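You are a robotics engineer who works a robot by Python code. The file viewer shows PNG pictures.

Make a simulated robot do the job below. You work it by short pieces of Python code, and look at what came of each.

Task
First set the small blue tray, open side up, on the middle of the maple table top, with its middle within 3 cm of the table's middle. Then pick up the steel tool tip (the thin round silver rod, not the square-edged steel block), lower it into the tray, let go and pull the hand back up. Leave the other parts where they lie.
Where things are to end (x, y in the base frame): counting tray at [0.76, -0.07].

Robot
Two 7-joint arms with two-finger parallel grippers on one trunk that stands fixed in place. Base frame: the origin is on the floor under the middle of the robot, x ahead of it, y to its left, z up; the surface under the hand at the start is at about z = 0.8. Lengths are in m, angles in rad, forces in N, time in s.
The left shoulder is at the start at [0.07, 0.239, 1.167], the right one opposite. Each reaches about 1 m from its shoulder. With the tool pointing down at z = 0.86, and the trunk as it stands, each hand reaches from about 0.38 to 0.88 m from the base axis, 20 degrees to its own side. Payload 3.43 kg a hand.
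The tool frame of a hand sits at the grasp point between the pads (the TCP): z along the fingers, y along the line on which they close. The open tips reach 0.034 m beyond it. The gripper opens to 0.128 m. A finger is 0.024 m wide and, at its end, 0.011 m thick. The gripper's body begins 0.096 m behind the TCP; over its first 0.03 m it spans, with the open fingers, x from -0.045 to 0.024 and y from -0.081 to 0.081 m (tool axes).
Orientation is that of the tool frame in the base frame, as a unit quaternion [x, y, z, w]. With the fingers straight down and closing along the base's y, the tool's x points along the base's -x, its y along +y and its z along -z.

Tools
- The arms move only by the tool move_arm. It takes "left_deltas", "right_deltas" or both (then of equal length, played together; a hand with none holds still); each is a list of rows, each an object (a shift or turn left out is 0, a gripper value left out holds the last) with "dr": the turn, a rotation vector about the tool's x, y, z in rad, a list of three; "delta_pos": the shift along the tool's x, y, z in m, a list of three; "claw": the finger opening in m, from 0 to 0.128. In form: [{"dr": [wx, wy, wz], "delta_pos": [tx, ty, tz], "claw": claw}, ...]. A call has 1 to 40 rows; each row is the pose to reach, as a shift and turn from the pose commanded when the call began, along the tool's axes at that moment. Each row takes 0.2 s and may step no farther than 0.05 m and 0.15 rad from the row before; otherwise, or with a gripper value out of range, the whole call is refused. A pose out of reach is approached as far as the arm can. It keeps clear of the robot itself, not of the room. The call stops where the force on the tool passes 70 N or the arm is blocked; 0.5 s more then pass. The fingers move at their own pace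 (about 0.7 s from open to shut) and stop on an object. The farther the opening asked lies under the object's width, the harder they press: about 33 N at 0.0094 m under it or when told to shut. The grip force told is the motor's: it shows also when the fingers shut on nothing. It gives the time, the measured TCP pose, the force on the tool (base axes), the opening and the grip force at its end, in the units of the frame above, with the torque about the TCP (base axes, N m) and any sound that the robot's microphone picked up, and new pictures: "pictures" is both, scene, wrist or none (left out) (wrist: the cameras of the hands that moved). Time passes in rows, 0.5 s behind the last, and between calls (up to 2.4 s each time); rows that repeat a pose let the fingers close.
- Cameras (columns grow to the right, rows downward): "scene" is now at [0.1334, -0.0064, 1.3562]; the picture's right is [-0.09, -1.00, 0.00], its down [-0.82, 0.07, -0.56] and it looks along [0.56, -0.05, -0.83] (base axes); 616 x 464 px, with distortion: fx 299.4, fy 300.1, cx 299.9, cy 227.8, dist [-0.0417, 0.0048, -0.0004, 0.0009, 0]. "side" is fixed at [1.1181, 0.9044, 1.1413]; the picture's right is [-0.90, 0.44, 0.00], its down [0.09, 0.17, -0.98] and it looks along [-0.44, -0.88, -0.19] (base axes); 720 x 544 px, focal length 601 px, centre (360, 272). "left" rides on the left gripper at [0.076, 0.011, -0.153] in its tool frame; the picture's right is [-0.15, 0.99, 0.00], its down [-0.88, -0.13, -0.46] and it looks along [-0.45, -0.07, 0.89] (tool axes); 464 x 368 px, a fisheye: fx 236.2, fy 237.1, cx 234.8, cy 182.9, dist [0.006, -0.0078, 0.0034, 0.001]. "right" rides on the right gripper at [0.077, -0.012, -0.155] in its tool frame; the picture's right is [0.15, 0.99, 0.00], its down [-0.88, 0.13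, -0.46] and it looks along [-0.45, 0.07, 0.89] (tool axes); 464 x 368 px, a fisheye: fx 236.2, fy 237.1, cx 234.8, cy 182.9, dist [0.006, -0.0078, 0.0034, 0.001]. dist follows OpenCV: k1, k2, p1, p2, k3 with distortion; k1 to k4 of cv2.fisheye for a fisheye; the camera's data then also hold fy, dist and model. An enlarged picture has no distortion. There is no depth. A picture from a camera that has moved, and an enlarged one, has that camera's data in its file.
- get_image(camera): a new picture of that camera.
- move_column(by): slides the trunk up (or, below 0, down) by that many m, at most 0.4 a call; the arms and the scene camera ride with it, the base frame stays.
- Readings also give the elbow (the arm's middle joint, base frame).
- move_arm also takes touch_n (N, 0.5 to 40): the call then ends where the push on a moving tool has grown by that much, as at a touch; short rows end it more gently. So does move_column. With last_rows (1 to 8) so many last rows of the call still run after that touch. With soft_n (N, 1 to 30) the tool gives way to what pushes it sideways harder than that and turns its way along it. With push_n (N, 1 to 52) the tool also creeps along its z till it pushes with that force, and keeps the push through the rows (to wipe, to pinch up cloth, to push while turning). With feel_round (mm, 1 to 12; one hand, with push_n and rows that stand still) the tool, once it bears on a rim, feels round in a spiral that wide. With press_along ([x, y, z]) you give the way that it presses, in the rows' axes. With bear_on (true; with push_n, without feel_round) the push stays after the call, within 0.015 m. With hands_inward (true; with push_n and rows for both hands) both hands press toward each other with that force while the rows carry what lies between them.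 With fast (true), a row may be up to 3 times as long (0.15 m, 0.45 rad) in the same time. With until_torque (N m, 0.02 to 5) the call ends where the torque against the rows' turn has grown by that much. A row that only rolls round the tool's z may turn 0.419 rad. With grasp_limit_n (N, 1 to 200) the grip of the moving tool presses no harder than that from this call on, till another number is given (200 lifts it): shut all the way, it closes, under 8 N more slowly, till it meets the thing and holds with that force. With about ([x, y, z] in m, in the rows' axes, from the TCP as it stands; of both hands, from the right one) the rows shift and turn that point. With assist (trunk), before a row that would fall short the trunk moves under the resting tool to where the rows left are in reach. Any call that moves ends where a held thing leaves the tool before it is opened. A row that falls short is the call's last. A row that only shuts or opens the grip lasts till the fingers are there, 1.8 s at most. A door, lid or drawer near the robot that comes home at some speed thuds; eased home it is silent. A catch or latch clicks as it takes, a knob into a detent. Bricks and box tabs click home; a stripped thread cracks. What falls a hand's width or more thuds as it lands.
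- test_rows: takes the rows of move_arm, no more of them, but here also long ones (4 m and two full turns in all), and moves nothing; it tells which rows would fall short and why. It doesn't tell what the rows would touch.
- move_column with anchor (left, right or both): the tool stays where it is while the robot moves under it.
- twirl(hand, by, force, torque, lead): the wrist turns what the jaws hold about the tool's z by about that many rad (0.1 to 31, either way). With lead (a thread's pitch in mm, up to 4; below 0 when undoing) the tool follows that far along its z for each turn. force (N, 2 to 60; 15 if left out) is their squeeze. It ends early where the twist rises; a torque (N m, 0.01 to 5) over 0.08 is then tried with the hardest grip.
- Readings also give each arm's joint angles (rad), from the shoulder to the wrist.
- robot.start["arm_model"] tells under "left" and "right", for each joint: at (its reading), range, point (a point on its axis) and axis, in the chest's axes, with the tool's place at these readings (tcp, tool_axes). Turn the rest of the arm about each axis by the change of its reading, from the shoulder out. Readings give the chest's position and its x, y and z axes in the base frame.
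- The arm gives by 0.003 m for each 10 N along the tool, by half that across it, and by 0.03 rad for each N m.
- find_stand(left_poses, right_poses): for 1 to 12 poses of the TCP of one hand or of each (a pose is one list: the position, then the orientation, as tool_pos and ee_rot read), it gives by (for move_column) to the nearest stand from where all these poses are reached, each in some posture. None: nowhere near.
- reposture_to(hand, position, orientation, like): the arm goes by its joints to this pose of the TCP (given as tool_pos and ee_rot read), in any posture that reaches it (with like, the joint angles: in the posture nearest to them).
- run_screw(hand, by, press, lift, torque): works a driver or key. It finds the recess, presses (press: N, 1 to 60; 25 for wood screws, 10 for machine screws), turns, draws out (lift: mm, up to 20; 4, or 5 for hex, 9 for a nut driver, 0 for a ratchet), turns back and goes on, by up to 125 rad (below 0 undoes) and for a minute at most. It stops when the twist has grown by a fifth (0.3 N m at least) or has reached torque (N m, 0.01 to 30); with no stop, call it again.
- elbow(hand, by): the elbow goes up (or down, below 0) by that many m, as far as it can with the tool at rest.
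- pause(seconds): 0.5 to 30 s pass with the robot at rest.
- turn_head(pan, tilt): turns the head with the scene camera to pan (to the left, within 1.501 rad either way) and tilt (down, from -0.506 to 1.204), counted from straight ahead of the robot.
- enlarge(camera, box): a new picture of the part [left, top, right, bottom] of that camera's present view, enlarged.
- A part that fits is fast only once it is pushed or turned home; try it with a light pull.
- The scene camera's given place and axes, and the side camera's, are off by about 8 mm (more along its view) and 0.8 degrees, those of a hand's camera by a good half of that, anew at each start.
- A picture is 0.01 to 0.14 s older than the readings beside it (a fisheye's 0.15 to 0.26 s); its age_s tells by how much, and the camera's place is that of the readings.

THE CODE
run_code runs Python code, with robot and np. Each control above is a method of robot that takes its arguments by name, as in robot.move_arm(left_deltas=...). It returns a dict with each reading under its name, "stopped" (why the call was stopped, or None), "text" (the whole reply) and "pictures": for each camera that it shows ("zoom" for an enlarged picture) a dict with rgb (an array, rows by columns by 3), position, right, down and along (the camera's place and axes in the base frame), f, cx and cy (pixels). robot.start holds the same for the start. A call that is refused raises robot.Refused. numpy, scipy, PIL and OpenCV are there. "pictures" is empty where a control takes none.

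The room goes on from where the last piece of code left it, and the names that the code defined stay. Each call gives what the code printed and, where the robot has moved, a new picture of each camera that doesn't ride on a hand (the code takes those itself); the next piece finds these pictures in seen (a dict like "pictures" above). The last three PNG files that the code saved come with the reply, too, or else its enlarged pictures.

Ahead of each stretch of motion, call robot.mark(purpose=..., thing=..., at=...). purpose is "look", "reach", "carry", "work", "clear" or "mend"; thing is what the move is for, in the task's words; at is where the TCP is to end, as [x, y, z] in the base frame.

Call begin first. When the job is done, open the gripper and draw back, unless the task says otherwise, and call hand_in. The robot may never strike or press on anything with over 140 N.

Request:
begin()

```text
The code runs in /workdir/runs/start0.
t: 0.0
left_tool_pos: [0.5721, 0.2895, 1.1319]
left_ee_rot: [-0.001, 1.0, 0.0, -0.002]
left_force: [0.5, -0.1, 0.6]
left_moment: [-0.01, 0.0, 0.01]
left_grip_width: 0.1281
left_gripper_force: 0.0
left_joint angles: [1.703, 0.813, -1.192, 1.775, -1.372, 2.011, -2.115]
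left_elbow: [0.3845, 0.5303, 1.2225]
right_tool_pos: [0.6935, -0.2443, 1.0434]
right_ee_rot: [0.001, 1.0, 0.0, -0.001]
right_force: [0.0, 0.1, 0.4]
right_moment: [0.01, 0.05, -0.01]
right_grip_width: 0.128
right_gripper_force: 0.0
right_joint angles: [1.466, 0.553, -1.047, 1.41, 1.389, -2.014, 0.792]
right_elbow: [0.4504, -0.4412, 1.1433]
trunk travel left (down, up): [-0.647, 0.293]
chest position: [0.0049, 0.0013, 1.1673]
chest axes: [[1.0, -0.0002, -0.0046], [0.0002, 1.0, -0.0003], [0.0046, 0.0003, 1.0]]
head pan, tilt: [-0.089, 0.969]
at 0 s; pictures: scene, side
```

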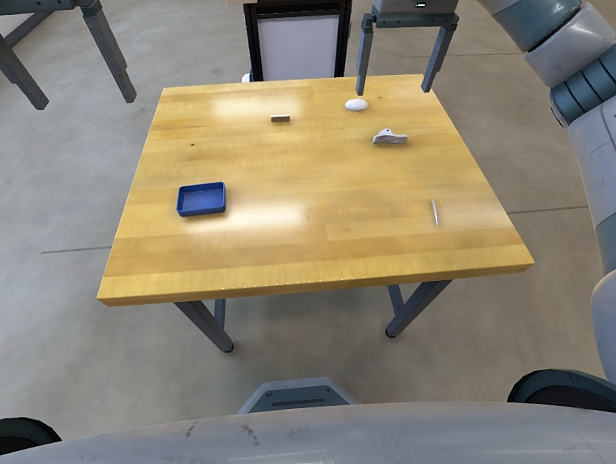

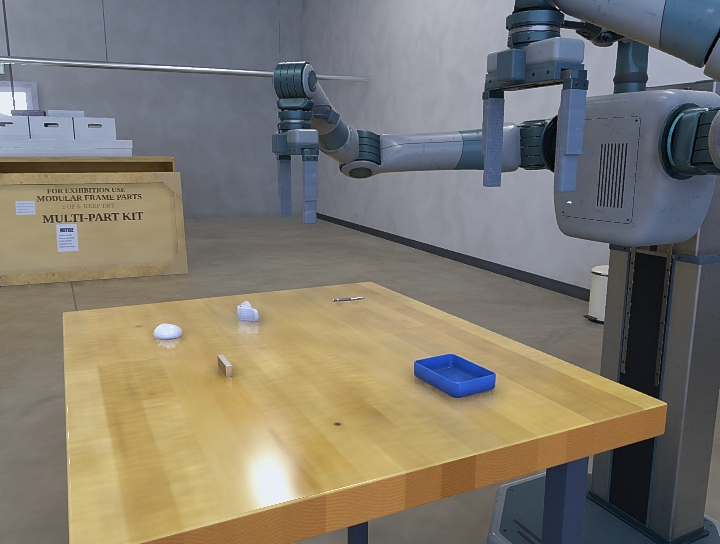

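```python
import cv2, json
from PIL import Image
print(robot.start.keys())
for k,v in robot.start['pictures'].items():
    print(k,{a:(b if a!='rgb' else b.shape) for a,b in v.items()})
Z={}
def zoom(name,cam,box):
    r=robot.enlarge(camera=cam,box=box)
    p=r['pictures']['zoom']; Z[name]=p
    print(name,{a:(b if a!='rgb' else b.shape) for a,b in p.items()})
    Image.fromarray(p['rgb']).save(name+'.png')
    return p
zoom('tray_s','scene',[162,165,242,235])
zoom('tray_d','side',[400,335,510,415])
zoom('rod_s','scene',[400,182,470,242])
```

```text
dict_keys(['stopped', 'text', 't', 'left_tool_pos', 'left_ee_rot', 'left_force', 'left_moment', 'left_grip_width', 'left_gripper_force', 'left_joint angles', 'left_elbow', 'right_tool_pos', 'right_ee_rot', 'right_force', 'right_moment', 'right_grip_width', 'right_gripper_force', 'right_joint angles', 'right_elbow', 'trunk travel left (down, up)', 'chest position', 'chest axes', 'head pan, tilt', 'pictures', 'arm_model'])
scene {'position': array([ 0.1334, -0.0064,  1.3562]), 'right': array([-8.840e-02, -9.961e-01,  7.000e-04]), 'down': array([-0.8239,  0.0727, -0.5621]), 'along': array([ 0.5598, -0.0503, -0.8271]), 'f': 299.4, 'cx': 299.9, 'cy': 227.8, 'fy': 300.1, 'dist': array([-0.0417,  0.0048, -0.0004,  0.0009,  0.    ]), 'model': 'radial', 'age_s': 0.072, 'rgb': (464, 616, 3)}
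right {'position': array([ 0.6141, -0.2561,  1.2018]), 'right': array([-0.1475,  0.989 , -0.001 ]), 'down': array([0.8806, 0.1318, 0.4551]), 'along': array([ 0.4502,  0.0664, -0.8904]), 'f': 236.2, 'cx': 234.8, 'cy': 182.9, 'fy': 237.1, 'dist': array([ 0.006 , -0.0078,  0.0034,  0.001 ]), 'model': 'fisheye', 'age_s': 0.203, 'rgb': (368, 464, 3)}
left {'position': array([0.4951, 0.2997, 1.2845]), 'right': array([ 0.1459,  0.9893, -0.0011]), 'down': array([ 0.8813, -0.1294,  0.4546]), 'along': array([ 0.4496, -0.0673, -0.8908]), 'f': 236.2, 'cx': 234.8, 'cy': 182.9, 'fy': 237.1, 'dist': array([ 0.006 , -0.0078,  0.0034,  0.001 ]), 'model': 'fisheye', 'age_s': 0.201, 'rgb': (368, 464, 3)}
side {'position': array([1.1181, 0.9044, 1.1413]), 'right': array([-0.8958,  0.4444,  0.    ]), 'down': array([ 0.0852,  0.1718, -0.9814]), 'along': array([-0.4361, -0.8792, -0.1917]), 'f': 601.1, 'cx': 360.0, 'cy': 272.0, 'age_s': 0.081, 'rgb': (544, 720, 3)}
tray_s {'position': array([ 0.1334, -0.0064,  1.3562]), 'right': array([-8.840e-02, -9.961e-01,  7.000e-04]), 'down': array([-0.8239,  0.0727, -0.5621]), 'along': array([ 0.5598, -0.0503, -0.8271]), 'f': 1958.0, 'cx': 953.8, 'cy': 414.2, 'age_s': 0.072, 'rgb': (462, 616, 3)}
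tray_d {'position': array([1.1181, 0.9044, 1.1413]), 'right': array([-0.8958,  0.4444,  0.    ]), 'down': array([ 0.0852,  0.1718, -0.9814]), 'along': array([-0.4361, -0.8792, -0.1917]), 'f': 3934.5, 'cx': -261.8, 'cy': -402.2, 'age_s': 0.081, 'rgb': (544, 720, 3)}
rod_s {'position': array([ 0.1334, -0.0064,  1.3562]), 'right': array([-8.840e-02, -9.961e-01,  7.000e-04]), 'down': array([-0.8239,  0.0727, -0.5621]), 'along': array([ 0.5598, -0.0503, -0.8271]), 'f': 2281.6, 'cx': -731.6, 'cy': 352.1, 'age_s': 0.072, 'rgb': (462, 616, 3)}
at 0 s; pictures: tray_s.png, tray_d.png, rod_s.png
```

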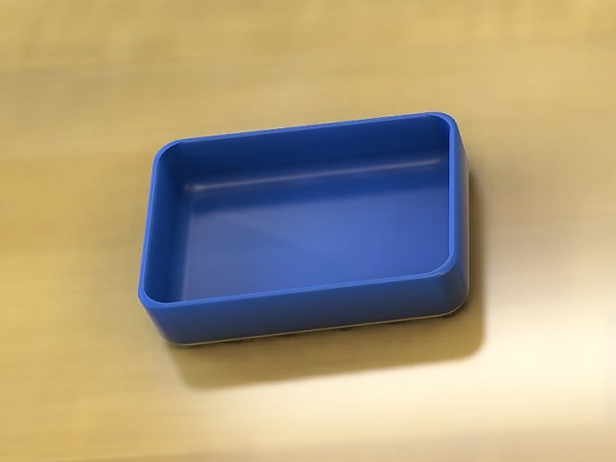

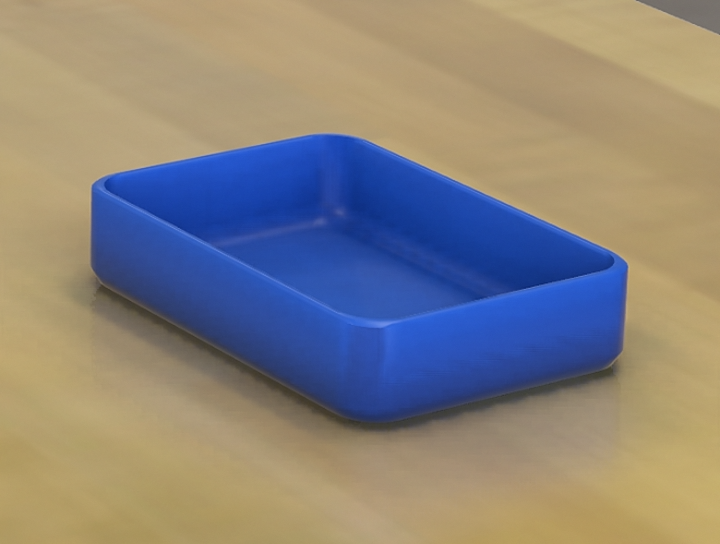

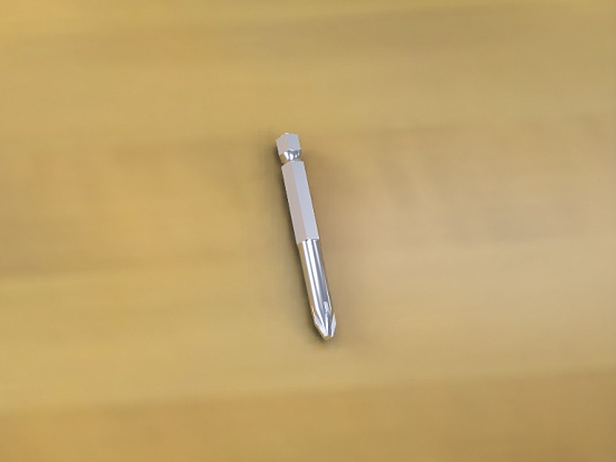

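```python
zoom('rod_d','side',[318,277,378,322])
for h in ('left','right'):
    Image.fromarray(robot.start['pictures'][h]['rgb']).resize((928,736),Image.LANCZOS).save(h+'0.png')
```

```text
rod_d {'position': array([1.1181, 0.9044, 1.1413]), 'right': array([-0.8958,  0.4444,  0.    ]), 'down': array([ 0.0852,  0.1718, -0.9814]), 'along': array([-0.4361, -0.8792, -0.1917]), 'f': 7213.3, 'cx': 504.0, 'cy': -58.0, 'age_s': 0.081, 'rgb': (544, 720, 3)}
at 0 s; pictures: rod_d.png, left0.png, right0.png
```

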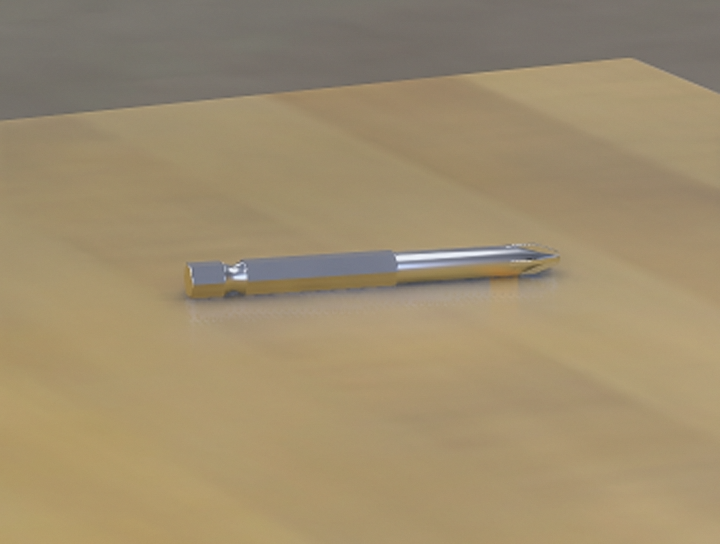

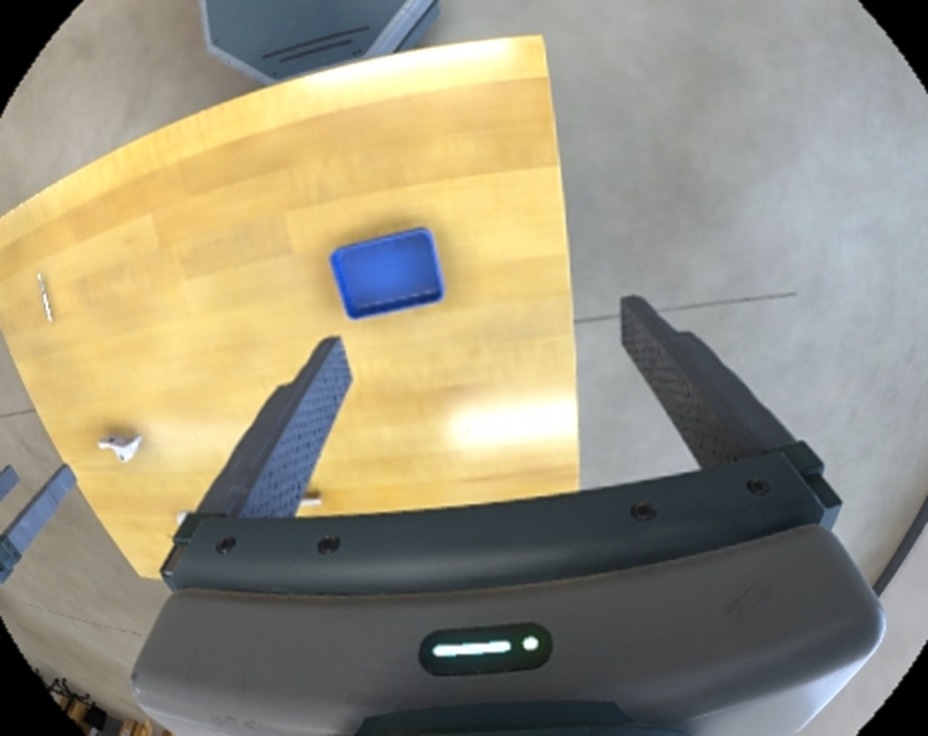

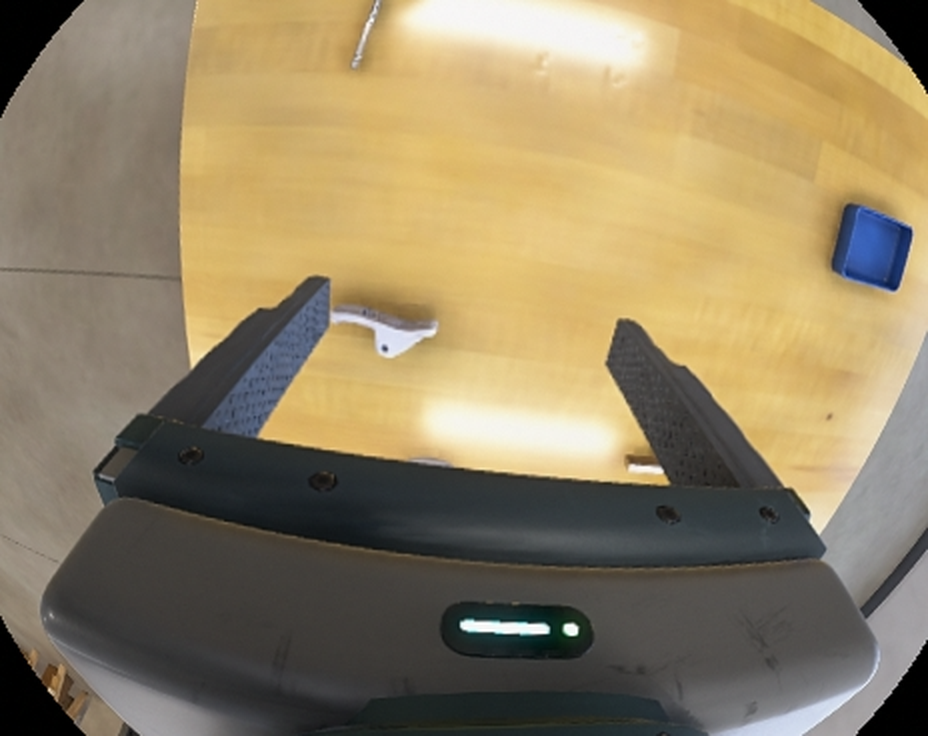

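```python
from scipy.spatial.transform import Rotation as Rot
from scipy.optimize import least_squares
def ray(p,u,v):
    f=p['f']; fy=p.get('fy',f)
    K=np.array([[f,0,p['cx']],[0,fy,p['cy']],[0,0,1.]])
    pt=np.array([[[u,v]]],float)
    if p.get('model')=='fisheye': x,y=cv2.fisheye.undistortPoints(pt,K,np.array(p['dist'])[:4])[0,0]
    elif p.get('model')=='radial': x,y=cv2.undistortPoints(pt,K,np.array(p['dist']))[0,0]
    else: x,y=(u-p['cx'])/f,(v-p['cy'])/fy
    d=x*np.array(p['right'])+y*np.array(p['down'])+np.array(p['along'])
    return np.array(p['position']),d/np.linalg.norm(d)
def onz(p,u,v,z):
    o,d=ray(p,u,v); return o+d*(z-o[2])/d[2]
def tri(*rs):
    A=np.zeros((3,3));b=np.zeros(3)
    for o,d in rs:
        M=np.eye(3)-np.outer(d,d);A+=M;b+=M@o
    x=np.linalg.solve(A,b)
    return x,[round(float(np.linalg.norm(np.cross(x-o,d))),4) for o,d in rs]
def proj(p,X):
    X=np.atleast_2d(X)-np.array(p['position'])
    c=np.stack([X@p['right'],X@p['down'],X@p['along']],1)
    f=p['f']; fy=p.get('fy',f)
    K=np.array([[f,0,p['cx']],[0,fy,p['cy']],[0,0,1.]])
    if p.get('model')=='fisheye': return cv2.fisheye.projectPoints(c[None],np.zeros(3),np.zeros(3),K,np.array(p['dist'])[:4])[0][0]
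    if p.get('model')=='radial': return cv2.projectPoints(c,np.zeros(3),np.zeros(3),K,np.array(p['dist']))[0][:,0]
    return np.stack([f*c[:,0]/c[:,2]+p['cx'],fy*c[:,1]/c[:,2]+p['cy']],1)
np.set_printoptions(precision=4,suppress=True)
P=robot.start['pictures']
print('rod back',tri(ray(Z['rod_s'],287,137),ray(Z['rod_d'],188,280),ray(P['right'],355/2,67/2),ray(P['left'],50/2,320/2)))
print('rod tip',tri(ray(Z['rod_s'],328,338),ray(Z['rod_d'],558,258),ray(P['left'],40/2,274/2)))
print('corner near left',tri(ray(P['scene'],97,297),ray(P['side'],666,404),ray(P['left'],543/2,36/2)))
print('corner near right',tri(ray(P['scene'],534,263),ray(P['side'],371,281.5)))
print('corner far right',tri(ray(P['scene'],422,74),ray(P['side'],63,313)))
for uv in [(97,297),(534,263),(422,74),(163,88)]: print(onz(P['scene'],*uv,0.8))
zoom('tray_l','left',[154,100,234,170])
zoom('tray_r','right',[400,90,464,155])
zoom('rod_r','right',[155,0,215,50])
```

```text
rod back (array([ 0.564 , -0.3593,  0.8007]), [0.007, 0.0047, 0.0035, 0.0123])
rod tip (array([ 0.4919, -0.3469,  0.7984]), [0.008, 0.0078, 0.013])
corner near left (array([0.3872, 0.3853, 0.7942]), [0.0061, 0.0061, 0.0064])
corner near right (array([ 0.375 , -0.527 ,  0.8003]), [0.0008, 0.0008])
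corner far right (array([ 1.1336, -0.5323,  0.7976]), [0.002, 0.002])
[0.3805 0.3747 0.8   ]
[ 0.3759 -0.5282  0.8   ]
[ 1.1252 -0.5279  0.8   ]
[1.1168 0.3698 0.8   ]
tray_l {'position': array([0.4951, 0.2997, 1.2845]), 'right': array([ 0.1459,  0.9893, -0.0011]), 'down': array([ 0.8813, -0.1294,  0.4546]), 'along': array([ 0.4496, -0.0673, -0.8908]), 'f': 1258.4, 'cx': 467.9, 'cy': 505.5, 'age_s': 0.201, 'rgb': (464, 464, 3)}
tray_r {'position': array([ 0.6141, -0.2561,  1.2018]), 'right': array([-0.1475,  0.989 , -0.001 ]), 'down': array([0.8806, 0.1318, 0.4551]), 'along': array([ 0.4502,  0.0664, -0.8904]), 'f': 621.4, 'cx': -525.0, 'cy': 475.7, 'age_s': 0.203, 'rgb': (464, 464, 3)}
rod_r {'position': array([ 0.6141, -0.2561,  1.2018]), 'right': array([-0.1475,  0.989 , -0.001 ]), 'down': array([0.8806, 0.1318, 0.4551]), 'along': array([ 0.4502,  0.0664, -0.8904]), 'f': 1176.3, 'cx': 550.7, 'cy': 1203.2, 'age_s': 0.203, 'rgb': (464, 464, 3)}
at 0 s; pictures: tray_l.png, tray_r.png, rod_r.png
```

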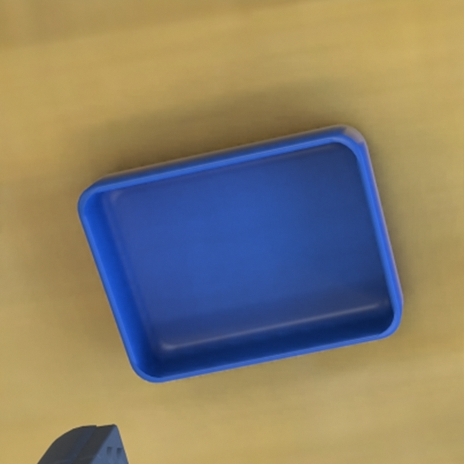

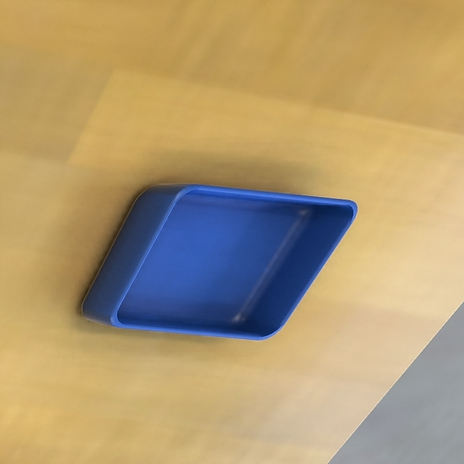

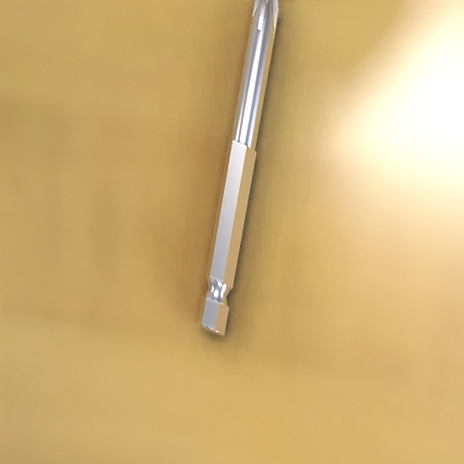

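```python
def inter(a,b):
    l1=np.cross([*a[0],1],[*a[1],1]);l2=np.cross([*b[0],1],[*b[1],1]);x=np.cross(l1,l2);return x[:2]/x[2]
E={'tray_s':dict(xp=[(180,139),(430,112)],ym=[(456,125),(458,260)],xm=[(160,307),(440,277)],yp=[(154,160),(139,290)]),
   'tray_d':dict(xm=[(355,137),(620,256)],xp=[(98,191),(350,322)],yp=[(395,324),(620,270)],ym=[(105,176),(310,134)]),
   'tray_l':dict(xm=[(100,185),(335,133)],yp=[(361,150),(399,310)],xp=[(160,381),(385,336)],ym=[(79,210),(132,365)]),
   'tray_r':dict(xm=[(195,184),(348,200)],yp=[(356,215),(281,328)],xp=[(122,327),(255,340)],ym=[(180,193),(112,315)])}
C={}
for a in('xm','xp'):
  for b in('ym','yp'):
    uv={k:inter(E[k][a],E[k][b]) for k in E}; C[a+b]=uv
    print(a,b,tri(*[ray(Z[k],*uv[k]) for k in E]))
camof={'tray_s':'scene','tray_d':'side','tray_l':'left','tray_r':'right','rod_s':'scene','rod_d':'side','rod_r':'right'}
obs=[]
for n,uv in C.items():
    for k in uv: obs.append((n,camof[k],Z[k],uv[k],0.0012))
obs+= [('back','scene',Z['rod_s'],(287,139),.002),('back','side',Z['rod_d'],(188,280),.001),('back','right',Z['rod_r'],(212,330),.002),('back','left',P['left'],(25,160),.005),
 ('mid','scene',Z['rod_s'],(307.5,243),.002),('mid','side',Z['rod_d'],(394,267),.001),('mid','right',Z['rod_r'],(244,149),.002),
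 ('tip','scene',Z['rod_s'],(328,338),.002),('tip','side',Z['rod_d'],(558,258),.001),('tip','left',P['left'],(20,137),.005),
 ('c1','scene',P['scene'],(97,297),.004),('c1','side',P['side'],(666,404),.002),('c1','left',P['left'],(271.5,18),.005),
 ('c2','scene',P['scene'],(534,263),.004),('c2','side',Z['rod_d'],(632,57),.001),
 ('c3','scene',P['scene'],(422,74),.004),('c3','side',P['side'],(63,313),.002),
 ('knot','scene',P['scene'],(192.5,144.5),.003),('knot','side',P['side'],(337.5,424),.002),('knot','right',P['right'],(414.5,208),.004)]
names=sorted({o[0] for o in obs}); cams=['scene','side','left','right']
x0=np.concatenate([np.zeros(24)]+[tri(*[ray(o[2],*o[3]) for o in obs if o[0]==n])[0] for n in names])
def res(x):
    r=[]
    for i,c in enumerate(cams):
        s=1 if i<2 else .55
        r+=list(x[6*i:6*i+3]/(.006*s))+list(x[6*i+3:6*i+6]/(np.radians(.6)*s))
    for n,c,p,uv,s in obs:
        i=cams.index(c);o,d=ray(p,*uv);o=o+x[6*i:6*i+3];d=Rot.from_rotvec(x[6*i+3:6*i+6]).apply(d)
        X=x[24+3*names.index(n):][:3];e=(X-o)/np.linalg.norm(X-o)
        r+=list((e-d)/s)
    g=lambda n:x[24+3*names.index(n):][:3]
    z=g('knot')[2]
    r+=[(g(n)[2]-z)/.0005 for n in('c1','c2','c3')]+[(g(n)[2]-z-.0035)/.0005 for n in('back','mid','tip')]
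    r+=[(g(n)[2]-g('xmym')[2])/.0005 for n in C]
    return np.array(r)
s=least_squares(res,x0);print(s.cost,s.x[:24].reshape(4,6))
for i,n in enumerate(names):print(n,s.x[24+3*i:][:3])
```

```text
xm ym (array([0.5723, 0.134 , 0.8216]), [0.0069, 0.0037, 0.0097, 0.004])
xm yp (array([0.5659, 0.242 , 0.8215]), [0.0055, 0.0039, 0.0087, 0.0041])
xp ym (array([0.6503, 0.1388, 0.822 ]), [0.0067, 0.0038, 0.0089, 0.003])
xp yp (array([0.6441, 0.2467, 0.8219]), [0.0062, 0.0037, 0.008, 0.0028])
7.920968851877771 [[ 0.0024  0.0043 -0.0025  0.0041 -0.0032  0.0018]
 [ 0.0016 -0.0002 -0.0032  0.0017  0.0011  0.0019]
 [-0.0041 -0.0016  0.0029 -0.0039  0.0058 -0.003 ]
 [ 0.0029  0.0004 -0.0012  0.0022 -0.0012 -0.0015]]
back [ 0.565  -0.3579  0.7997]
c1 [0.3858 0.3852 0.7961]
c2 [ 0.3821 -0.5222  0.7962]
c3 [ 1.1379 -0.5229  0.7962]
knot [0.8256 0.2444 0.7962]
mid [ 0.5246 -0.3502  0.7998]
tip [ 0.4908 -0.3443  0.7997]
xmym [0.5728 0.1351 0.821 ]
xmyp [0.5664 0.2429 0.8209]
xpym [0.6511 0.1395 0.8211]
xpyp [0.645  0.2475 0.821 ]
at 0 s; pictures: none, as the robot has not moved
```

```python
for h in('left','right'):
    m=robot.start['arm_model'][h]
    print(h,m if not isinstance(m,dict) else {k:v for k,v in m.items()})
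from scipy.spatial.transform import Slerp
R0=Rot.from_quat([0,1,0,0])
def Rd(yaw): return Rot.from_euler('z',yaw,degrees=True)*R0
S=robot.start
def row(h,pos,R,claw=None,st=None):
    st=st or S
    p0=np.array(st[h+'_tool_pos']);Q=Rot.from_quat(st[h+'_ee_rot'])
    d={'delta_pos':Q.inv().apply(np.array(pos)-p0).tolist(),'dr':(Q.inv()*R).as_rotvec().tolist()}
    if claw is not None:d['claw']=float(claw)
    return d
print(robot.test_rows(left_deltas=[row('left',p,Rd(y)) for p,y in [((.609,.191,.90),3.3),((.609,.191,.837),3.3),((.68,.06,.89),3.3),((.76,-.07,.87),0),((.76,-.07,.837),0)]])['text'])
for yy in(-90,90):
  print(robot.test_rows(right_deltas=[row('right',p,Rd(y)) for p,y in [((.53,-.351,.90),-10),((.53,-.351,.832),-10),((.6,-.25,.9),yy/2),((.76,-.07,.9),yy),((.76,-.07,.837),yy),((.76,-.07,.98),yy)]])['text'])
```

```text
left {'at': [1.70431, 0.81263, -1.19293, 1.77552, -1.37113, 2.01097, -2.11534], 'range': [[-1.15192, 2.96706], [-0.40143, 2.56563], [-2.56563, 2.56563], [0.03491, 2.51327], [-2.86234, 2.86234], [-2.00713, 2.00713], [-3.00197, 3.00197]], 'point': [[0.0646, 0.1629, 0.0007], [0.0646, 0.2391, 0.0007], [0.1522, 0.3324, 0.0129], [0.3766, 0.5292, 0.0563], [0.4527, 0.4649, 0.1087], [0.5594, 0.2878, 0.2069], [0.5598, 0.2879, 0.1519]], 'axis': [[0.0, -1.0, -0.0003], [-0.1376, -0.0003, 0.9905], [-0.6811, -0.726, -0.0949], [0.3933, -0.2534, -0.8838], [-0.4662, 0.7735, -0.4293], [0.8547, 0.519, 0.007], [-0.0078, -0.0006, 1.0]], 'slides': [False, False, False, False, False, False, False], 'tcp': [0.5612, 0.288, -0.0291], 'tool_axes': [[-1.0, -0.0011, -0.0078], [-0.0011, 1.0, 0.0006], [0.0078, 0.0006, -1.0]]}
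right {'at': [1.46695, 0.55309, -1.04632, 1.4104, 1.39015, -2.01411, 0.79168], 'range': [[-1.15192, 2.96706], [-0.40143, 2.56563], [-2.56563, 2.56563], [0.03491, 2.51327], [-2.86234, 2.86234], [-2.00713, 2.00713], [-3.00197, 3.00197]], 'point': [[0.0646, -0.1637, 0.0006], [0.0646, -0.2398, 0.0006], [0.1735, -0.3073, -0.0103], [0.4437, -0.4408, -0.0208], [0.5364, -0.3924, 0.0209], [0.6808, -0.2452, 0.1202], [0.6812, -0.2452, 0.0652]], 'axis': [[0.0, -1.0, -0.0003], [-0.0991, 0.0003, -0.9951], [0.8467, -0.5254, -0.0845], [-0.176, -0.4263, 0.8873], [0.6309, 0.643, 0.4341], [0.7117, -0.7025, 0.0061], [0.0084, -0.0002, -1.0]], 'slides': [False, False, False, False, False, False, False], 'tcp': [0.6828, -0.2452, -0.1158], 'tool_axes': [[-1.0, -0.0002, -0.0084], [-0.0002, 1.0, -0.0002], [0.0084, -0.0002, -1.0]]}
every row is in reach
every row is in reach
every row is in reach
at 0 s; pictures: scene, side
```

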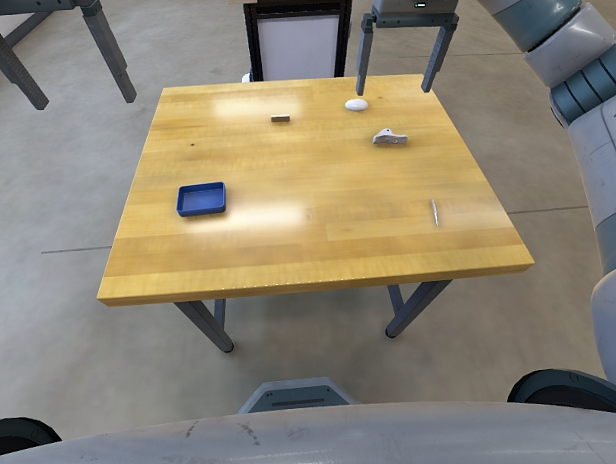

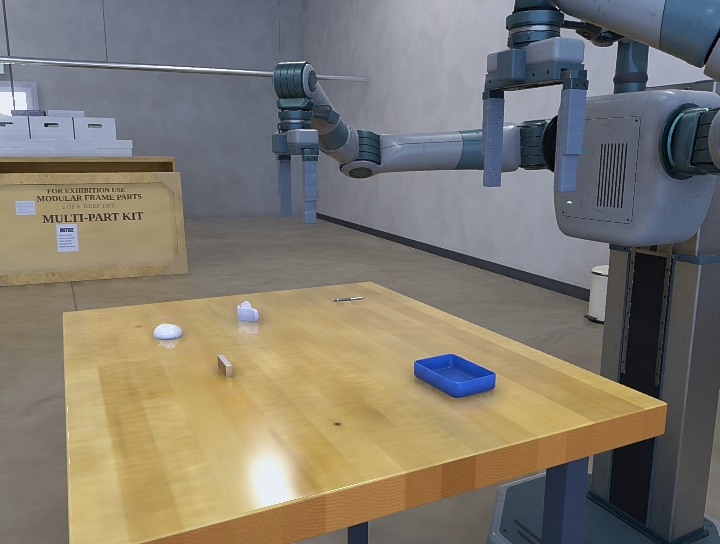

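```python
from math import comb
def path(h,ctrl,R1,n,claw=None,st=None,rspan=(0,.9)):
    st=st or S
    p0=np.array(st[h+'_tool_pos']);Q=Rot.from_quat(st[h+'_ee_rot'])
    Cn=np.array([p0]+[np.array(c,float) for c in ctrl]);k=len(Cn)-1
    u=np.linspace(0,1,400);B=sum(comb(k,i)*(u**i*(1-u)**(k-i))[:,None]*Cn[i] for i in range(k+1))
    L=np.r_[0,np.cumsum(np.linalg.norm(np.diff(B,axis=0),axis=1))];L/=L[-1]
    rv=(Q.inv()*R1).as_rotvec();rows=[];w0=min(st[h+'_grip_width'],.128)
    for i in range(1,n+1):
        t=i/n;s=t*t*(3-2*t)
        p=np.array([np.interp(s,L,B[:,j]) for j in range(3)])
        a=np.clip((t-rspan[0])/(rspan[1]-rspan[0]),0,1);a=a*a*(3-2*a)
        rows.append(row(h,p,Q*Rot.from_rotvec(rv*a),claw,st))
    d=np.diff([[0,0,0]]+[r['delta_pos'] for r in rows],axis=0);w=np.diff([[0,0,0]]+[r['dr'] for r in rows],axis=0)
    print('max step',np.linalg.norm(d,axis=1).max().round(3),np.linalg.norm(w,axis=1).max().round(3))
    return rows
robot.mark(purpose='reach',thing='small blue tray',at=[.609,.191,.837])
S=robot.move_arm(left_deltas=path('left',[(.609,.191,1.0),(.609,.191,.885)],Rd(3.3),11),pictures='wrist')
print(S['text'])
PL1=S['pictures']['left']
Image.fromarray(PL1['rgb']).resize((928,736),Image.LANCZOS).save('l1.png')
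zoom('tray_l1','left',[130,80,350,260])
```

```text
max step 0.037 0.008
t: 3.6
left_tool_pos: [0.6065, 0.1876, 0.8848]
left_ee_rot: [-0.026, 1.0, 0.002, 0.002]
left_force: [-0.7, 0.1, -0.4]
left_moment: [0.01, 0.03, 0.0]
left_grip_width: 0.1281
left_gripper_force: 0.1
left_joint angles: [1.504, 0.663, -1.588, 1.789, -1.642, 1.527, -1.962]
left_elbow: [0.426, 0.4782, 1.1398]
right_tool_pos: [0.6938, -0.2442, 1.0434]
right_ee_rot: [0.001, 1.0, 0.0, -0.002]
right_force: [-0.4, -0.3, 0.0]
right_moment: [-0.01, 0.03, 0.05]
right_grip_width: 0.128
right_gripper_force: 0.0
right_joint angles: [1.471, 0.552, -1.045, 1.407, 1.393, -2.018, 0.792]
right_elbow: [0.4495, -0.4407, 1.1422]
left joints allow a turn about the tool's z of: [1.047, -4.887]
trunk travel left (down, up): [-0.647, 0.293]
chest position: [0.0058, 0.0003, 1.1638]
chest axes: [[1.0, 0.0, -0.0048], [0.0, 1.0, 0.0], [0.0048, 0.0, 1.0]]
head pan, tilt: [-0.089, 0.969]
tray_l1 {'position': array([0.5293, 0.1959, 1.0376]), 'right': array([0.0957, 0.9954, 0.002 ]), 'down': array([ 0.8858, -0.0861,  0.456 ]), 'along': array([ 0.4541, -0.0419, -0.89  ]), 'f': 429.4, 'cx': 219.0, 'cy': 261.7, 'age_s': 0.189, 'rgb': (464, 464, 3)}
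at 4 s; pictures: scene, side, l1.png, tray_l1.png
```

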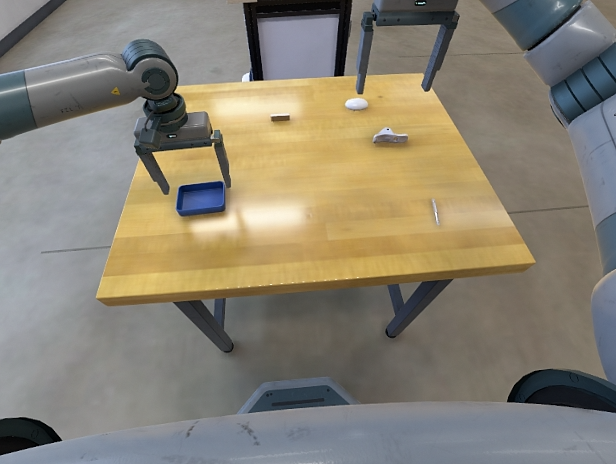

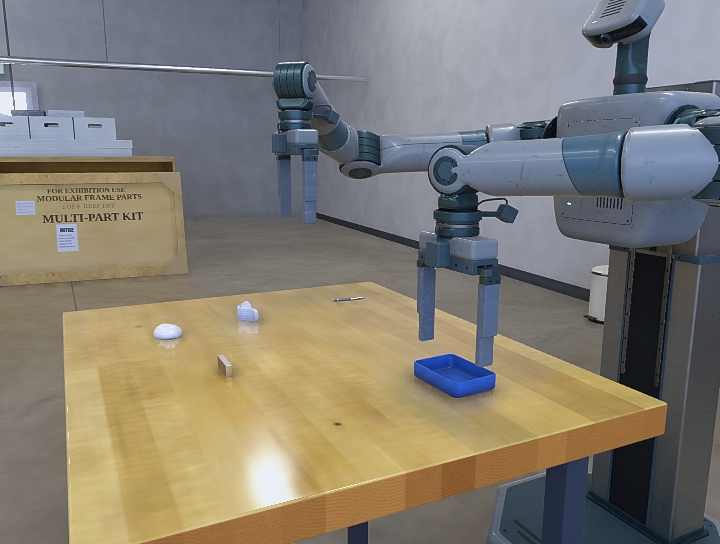

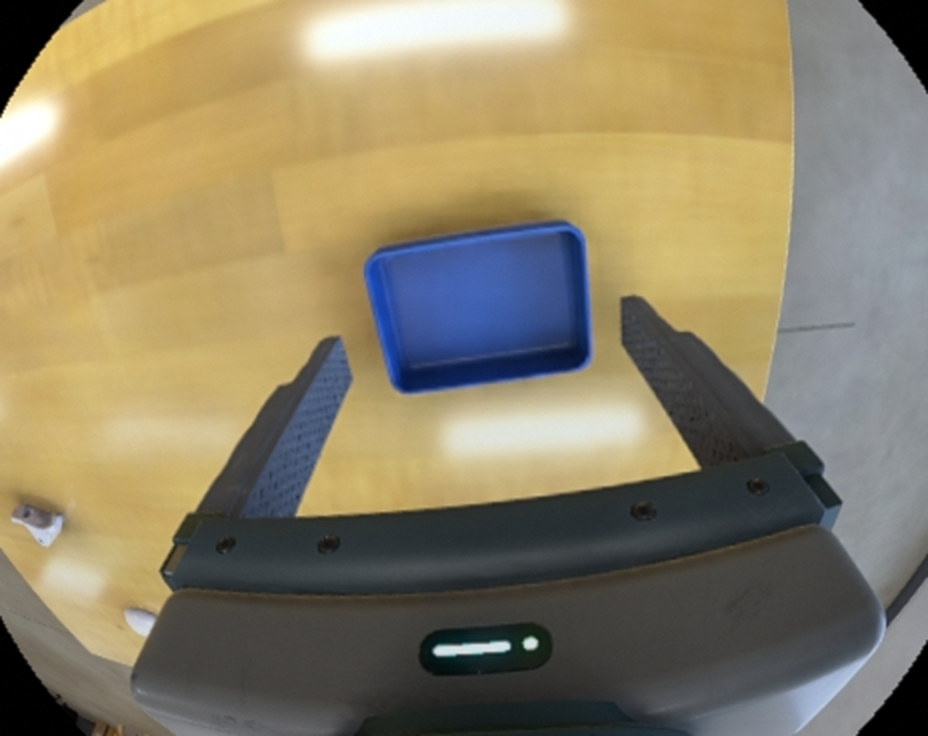

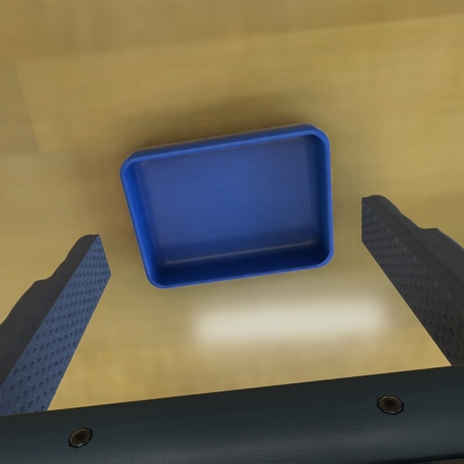

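```python
p=Z['tray_l1']
e=dict(xm=[(138,157),(308,129)],yp=[(330,145),(334,255)],xp=[(165,288),(320,267)],ym=[(121,178),(147,277)])
cs=[onz(p,*inter(e[a],e[b]),.821) for a in('xm','xp') for b in('ym','yp')]
print(np.array(cs),np.mean(cs,0))
ft=[onz(p,*uv,S['left_tool_pos'][2]-.034) for uv in[(100,235),(111,275),(362,198),(362,240)]]
print(np.array(ft),np.mean(ft,0),S['left_tool_pos'])
```

```text
[[0.5776 0.1396 0.821 ]
 [0.5707 0.2464 0.821 ]
 [0.6545 0.1439 0.821 ]
 [0.6483 0.2509 0.821 ]] [0.6128 0.1952 0.821 ]
[[0.605  0.1324 0.8508]
 [0.6268 0.133  0.8508]
 [0.5985 0.2549 0.8508]
 [0.6196 0.2561 0.8508]] [0.6125 0.1941 0.8508] [0.6065, 0.1876, 0.8848]
at 4 s; pictures: none, as the robot has not moved
```

```python
def tips(h,st=None):
    st=st or S
    p0=np.array(st[h+'_tool_pos']);Q=Rot.from_quat(st[h+'_ee_rot']);w=st[h+'_grip_width']/2
    return np.array([p0+Q.apply([x,s*(w+t),.034]) for s in(-1,1) for x,t in((-.012,0),(.012,0),(.012,.011),(-.012,.011))])
def over(name,pts):
    p=Z[name];im=p['rgb'].copy()
    uv=proj(p,pts);print(uv.round(1).tolist())
    for u,v in uv: cv2.circle(im,(int(round(u)),int(round(v))),2,(255,0,0),-1)
    Image.fromarray(im).save(name+'.png')
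zoom('d1','side',[400,315,510,405]);over('d1',tips('left'))
zoom('s1','scene',[148,150,248,225]);over('s1',tips('left'))
```

```text
d1 {'position': array([1.1181, 0.9044, 1.1413]), 'right': array([-0.8958,  0.4444,  0.    ]), 'down': array([ 0.0852,  0.1718, -0.9814]), 'along': array([-0.4361, -0.8792, -0.1917]), 'f': 3633.4, 'cx': -214.2, 'cy': -259.9, 'age_s': 0.069, 'rgb': (544, 720, 3)}
[[156.9, 153.6], [230.8, 140.6], [206.5, 130.1], [133.0, 142.8], [473.9, 296.7], [553.0, 280.1], [584.6, 293.7], [505.0, 310.7]]
s1 {'position': array([ 0.1336, -0.0068,  1.3536]), 'right': array([-0.0882, -0.9961,  0.0004]), 'down': array([-0.824 ,  0.0727, -0.5619]), 'along': array([ 0.5597, -0.0499, -0.8272]), 'f': 1804.8, 'cx': 929.4, 'cy': 476.7, 'age_s': 0.094, 'rgb': (462, 616, 3)}
[[469.6, 185.4], [469.6, 232.7], [499.5, 229.7], [499.0, 182.5], [121.9, 219.8], [114.9, 268.6], [83.9, 271.7], [91.6, 222.8]]
at 4 s; pictures: d1.png, s1.png
```

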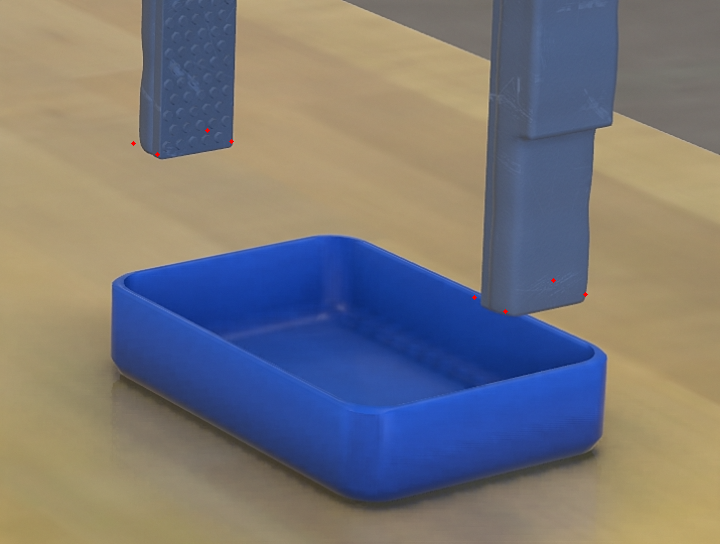

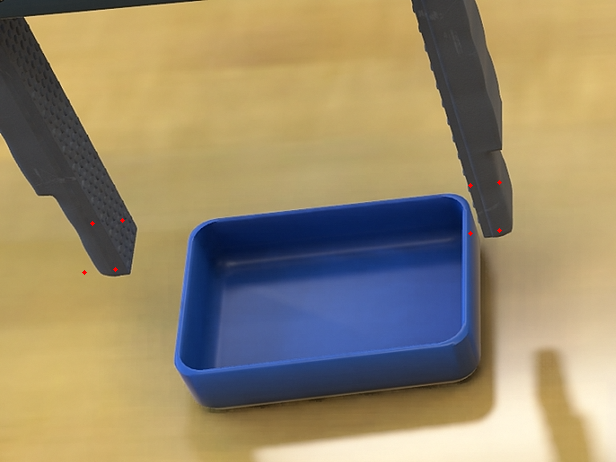

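```python
for n,uv in C.items():
    o,d=ray(Z['tray_s'],*uv['tray_s']);o2,d2=ray(Z['tray_d'],*uv['tray_d'])
    print(n,tri((o+[.002,.0057,.001],d),(o2+[.001,0,.0012],d2)))
robot.mark(purpose='reach',thing='small blue tray',at=[.607,.189,.839])
rows=path('left',[(.607,.189,.839)],Rd(3.3),5)
rows+= [dict(rows[-1],claw=.09)]
S=robot.move_arm(left_deltas=rows,grasp_limit_n=18,pictures='wrist')
print(S['text'])
Image.fromarray(S['pictures']['left']['rgb']).resize((928,736),Image.LANCZOS).save('l2.png')
zoom('d2','side',[400,325,510,415])
```

```text
xmym (array([0.5692, 0.132 , 0.8247]), [0.0005, 0.0005])
xmyp (array([0.5631, 0.2407, 0.8249]), [0.0001, 0.0001])
xpym (array([0.6471, 0.1371, 0.8249]), [0.0003, 0.0003])
xpyp (array([0.6406, 0.245 , 0.8244]), [0.0001, 0.0001])
max step 0.014 0.003
t: 6.3
left_tool_pos: [0.6089, 0.1914, 0.8405]
left_ee_rot: [-0.03, 1.0, -0.003, -0.001]
left_force: [0.5, -0.5, 0.3]
left_moment: [0.02, 0.0, 0.0]
left_grip_width: 0.1092
left_gripper_force: 16.0
left_joint angles: [1.44, 0.661, -1.607, 1.759, -1.695, 1.47, -1.976]
left_elbow: [0.4273, 0.4797, 1.1183]
right_tool_pos: [0.6938, -0.2443, 1.0434]
right_ee_rot: [0.001, 1.0, 0.0, -0.002]
right_force: [-0.2, 0.6, 0.1]
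right_moment: [-0.01, -0.02, -0.01]
right_grip_width: 0.128
right_gripper_force: 0.1
right_joint angles: [1.471, 0.552, -1.045, 1.407, 1.393, -2.018, 0.792]
right_elbow: [0.4495, -0.4407, 1.1422]
left joints allow a turn about the tool's z of: [0.873, -5.061]
trunk travel left (down, up): [-0.647, 0.293]
chest position: [0.0059, 0.0003, 1.1638]
chest axes: [[1.0, 0.0, -0.0048], [0.0, 1.0, 0.0], [0.0048, 0.0, 1.0]]
head pan, tilt: [-0.089, 0.969]
d2 {'position': array([1.1181, 0.9044, 1.1413]), 'right': array([-0.8958,  0.4444,  0.    ]), 'down': array([ 0.0852,  0.1718, -0.9814]), 'along': array([-0.4361, -0.8792, -0.1917]), 'f': 3633.4, 'cx': -214.2, 'cy': -320.4, 'age_s': 0.07, 'rgb': (544, 720, 3)}
at 6 s; pictures: scene, side, l2.png, d2.png
```

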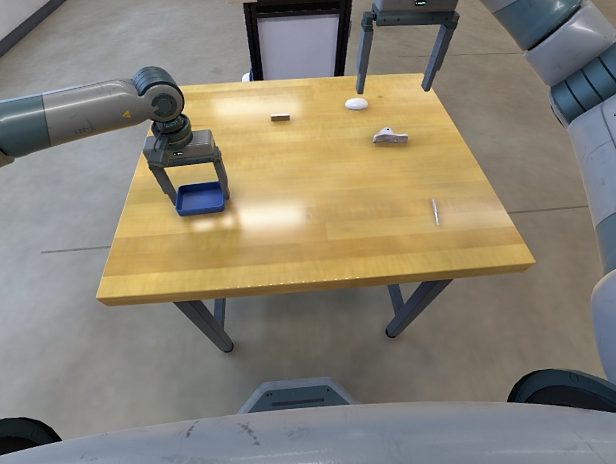

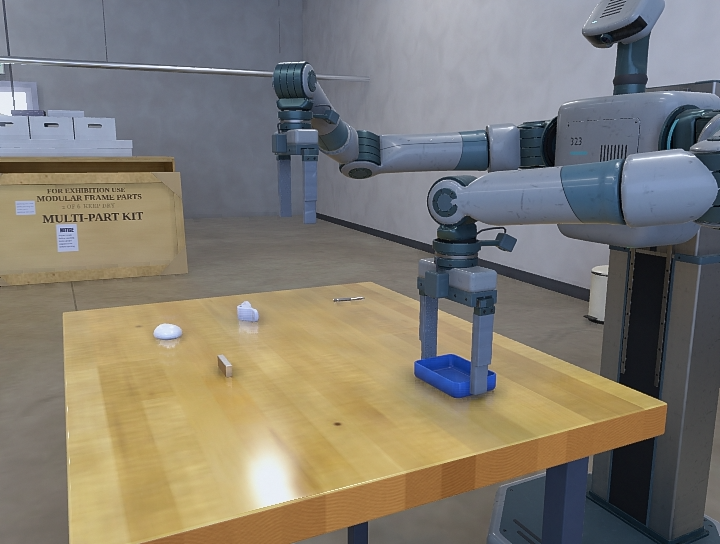

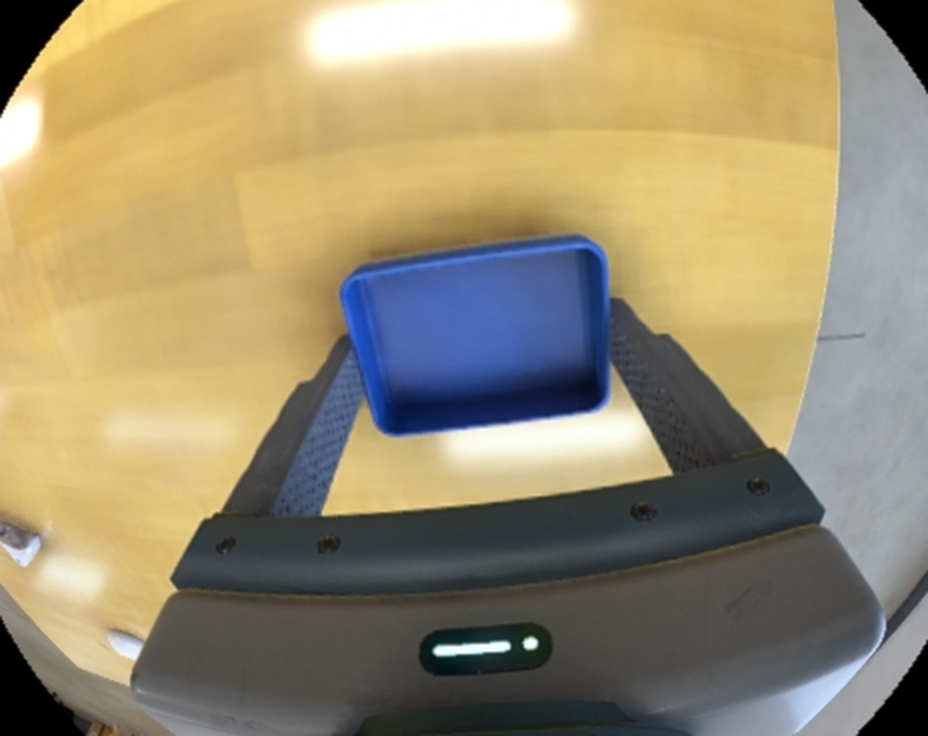

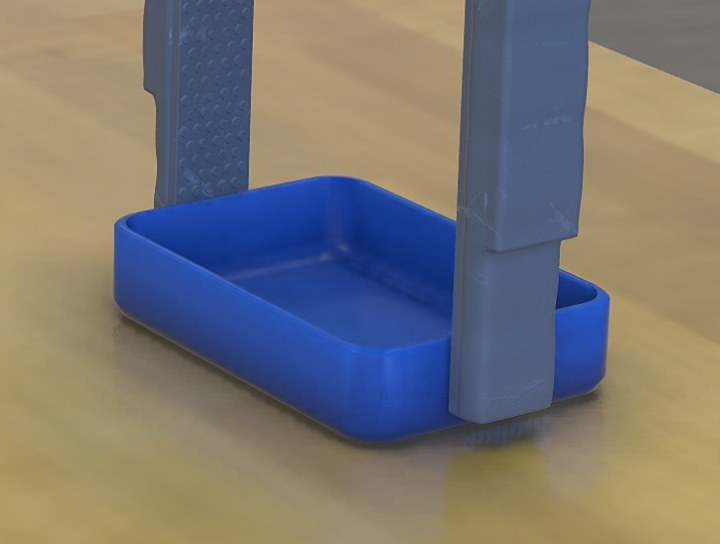

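```python
n=15
L=path('left',[(.609,.191,.93),(.763,-.07,.94),(.763,-.07,.848)],Rd(0),n,rspan=(.15,.85))
Rr=path('right',[(.531,-.352,1.0),(.531,-.352,.885)],Rd(-10.4),11,claw=.04)
Rr+= [Rr[-1]]*(n-len(Rr))
print(robot.test_rows(left_deltas=L,right_deltas=Rr)['text'])
robot.mark(purpose='carry',thing='small blue tray',at=[.763,-.07,.840])
S=robot.move_arm(left_deltas=L,right_deltas=Rr,pictures='wrist')
print(S['text'])
Image.fromarray(S['pictures']['left']['rgb']).resize((928,736),Image.LANCZOS).save('l3.png')
Image.fromarray(S['pictures']['right']['rgb']).resize((928,736),Image.LANCZOS).save('r3.png')
zoom('d3','side',[245,300,355,383])
```

```text
max step 0.036 0.009
max step 0.037 0.027
every row is in reach
t: 8.3
left_tool_pos: [0.6707, 0.0872, 0.9064]
left_ee_rot: [-0.021, 1.0, 0.001, 0.001]
left_force: [0.6, -0.9, -0.6]
left_moment: [-0.02, -0.03, 0.02]
left_grip_width: 0.0904
left_gripper_force: 0.1
left_joint angles: [1.534, 0.384, -1.557, 1.466, -1.609, 1.566, -2.018]
left_elbow: [0.4807, 0.3684, 1.148]
right_tool_pos: [0.5612, -0.3307, 0.9709]
right_ee_rot: [0.067, 0.998, 0.0, 0.002]
right_force: [-0.1, 0.4, 0.1]
right_moment: [-0.01, 0.01, 0.02]
right_grip_width: 0.0397
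right_gripper_force: 0.0
right_joint angles: [1.531, 0.99, -1.384, 1.929, 1.595, -1.717, 1.07]
right_elbow: [0.3319, -0.5788, 1.157]
left joints allow a turn about the tool's z of: [0.873, -5.061]
right joints allow a turn about the tool's z of: [1.92, -4.014]
trunk travel left (down, up): [-0.642, 0.298]
chest position: [0.0045, -0.0, 1.1605]
chest axes: [[1.0, 0.0001, -0.0045], [-0.0001, 1.0, 0.0004], [0.0045, -0.0004, 1.0]]
head pan, tilt: [-0.089, 0.969]
stopped in row 7 (left hand): the held thing left the tool; the commanded pose is now the measured one
d3 {'position': array([1.1181, 0.9044, 1.1413]), 'right': array([-0.8958,  0.4444,  0.    ]), 'down': array([ 0.0852,  0.1718, -0.9814]), 'along': array([-0.4361, -0.8792, -0.1917]), 'f': 3934.5, 'cx': 752.7, 'cy': -182.9, 'age_s': 0.07, 'rgb': (544, 720, 3)}
at 8 s; pictures: scene, side, l3.png, r3.png, d3.png
```

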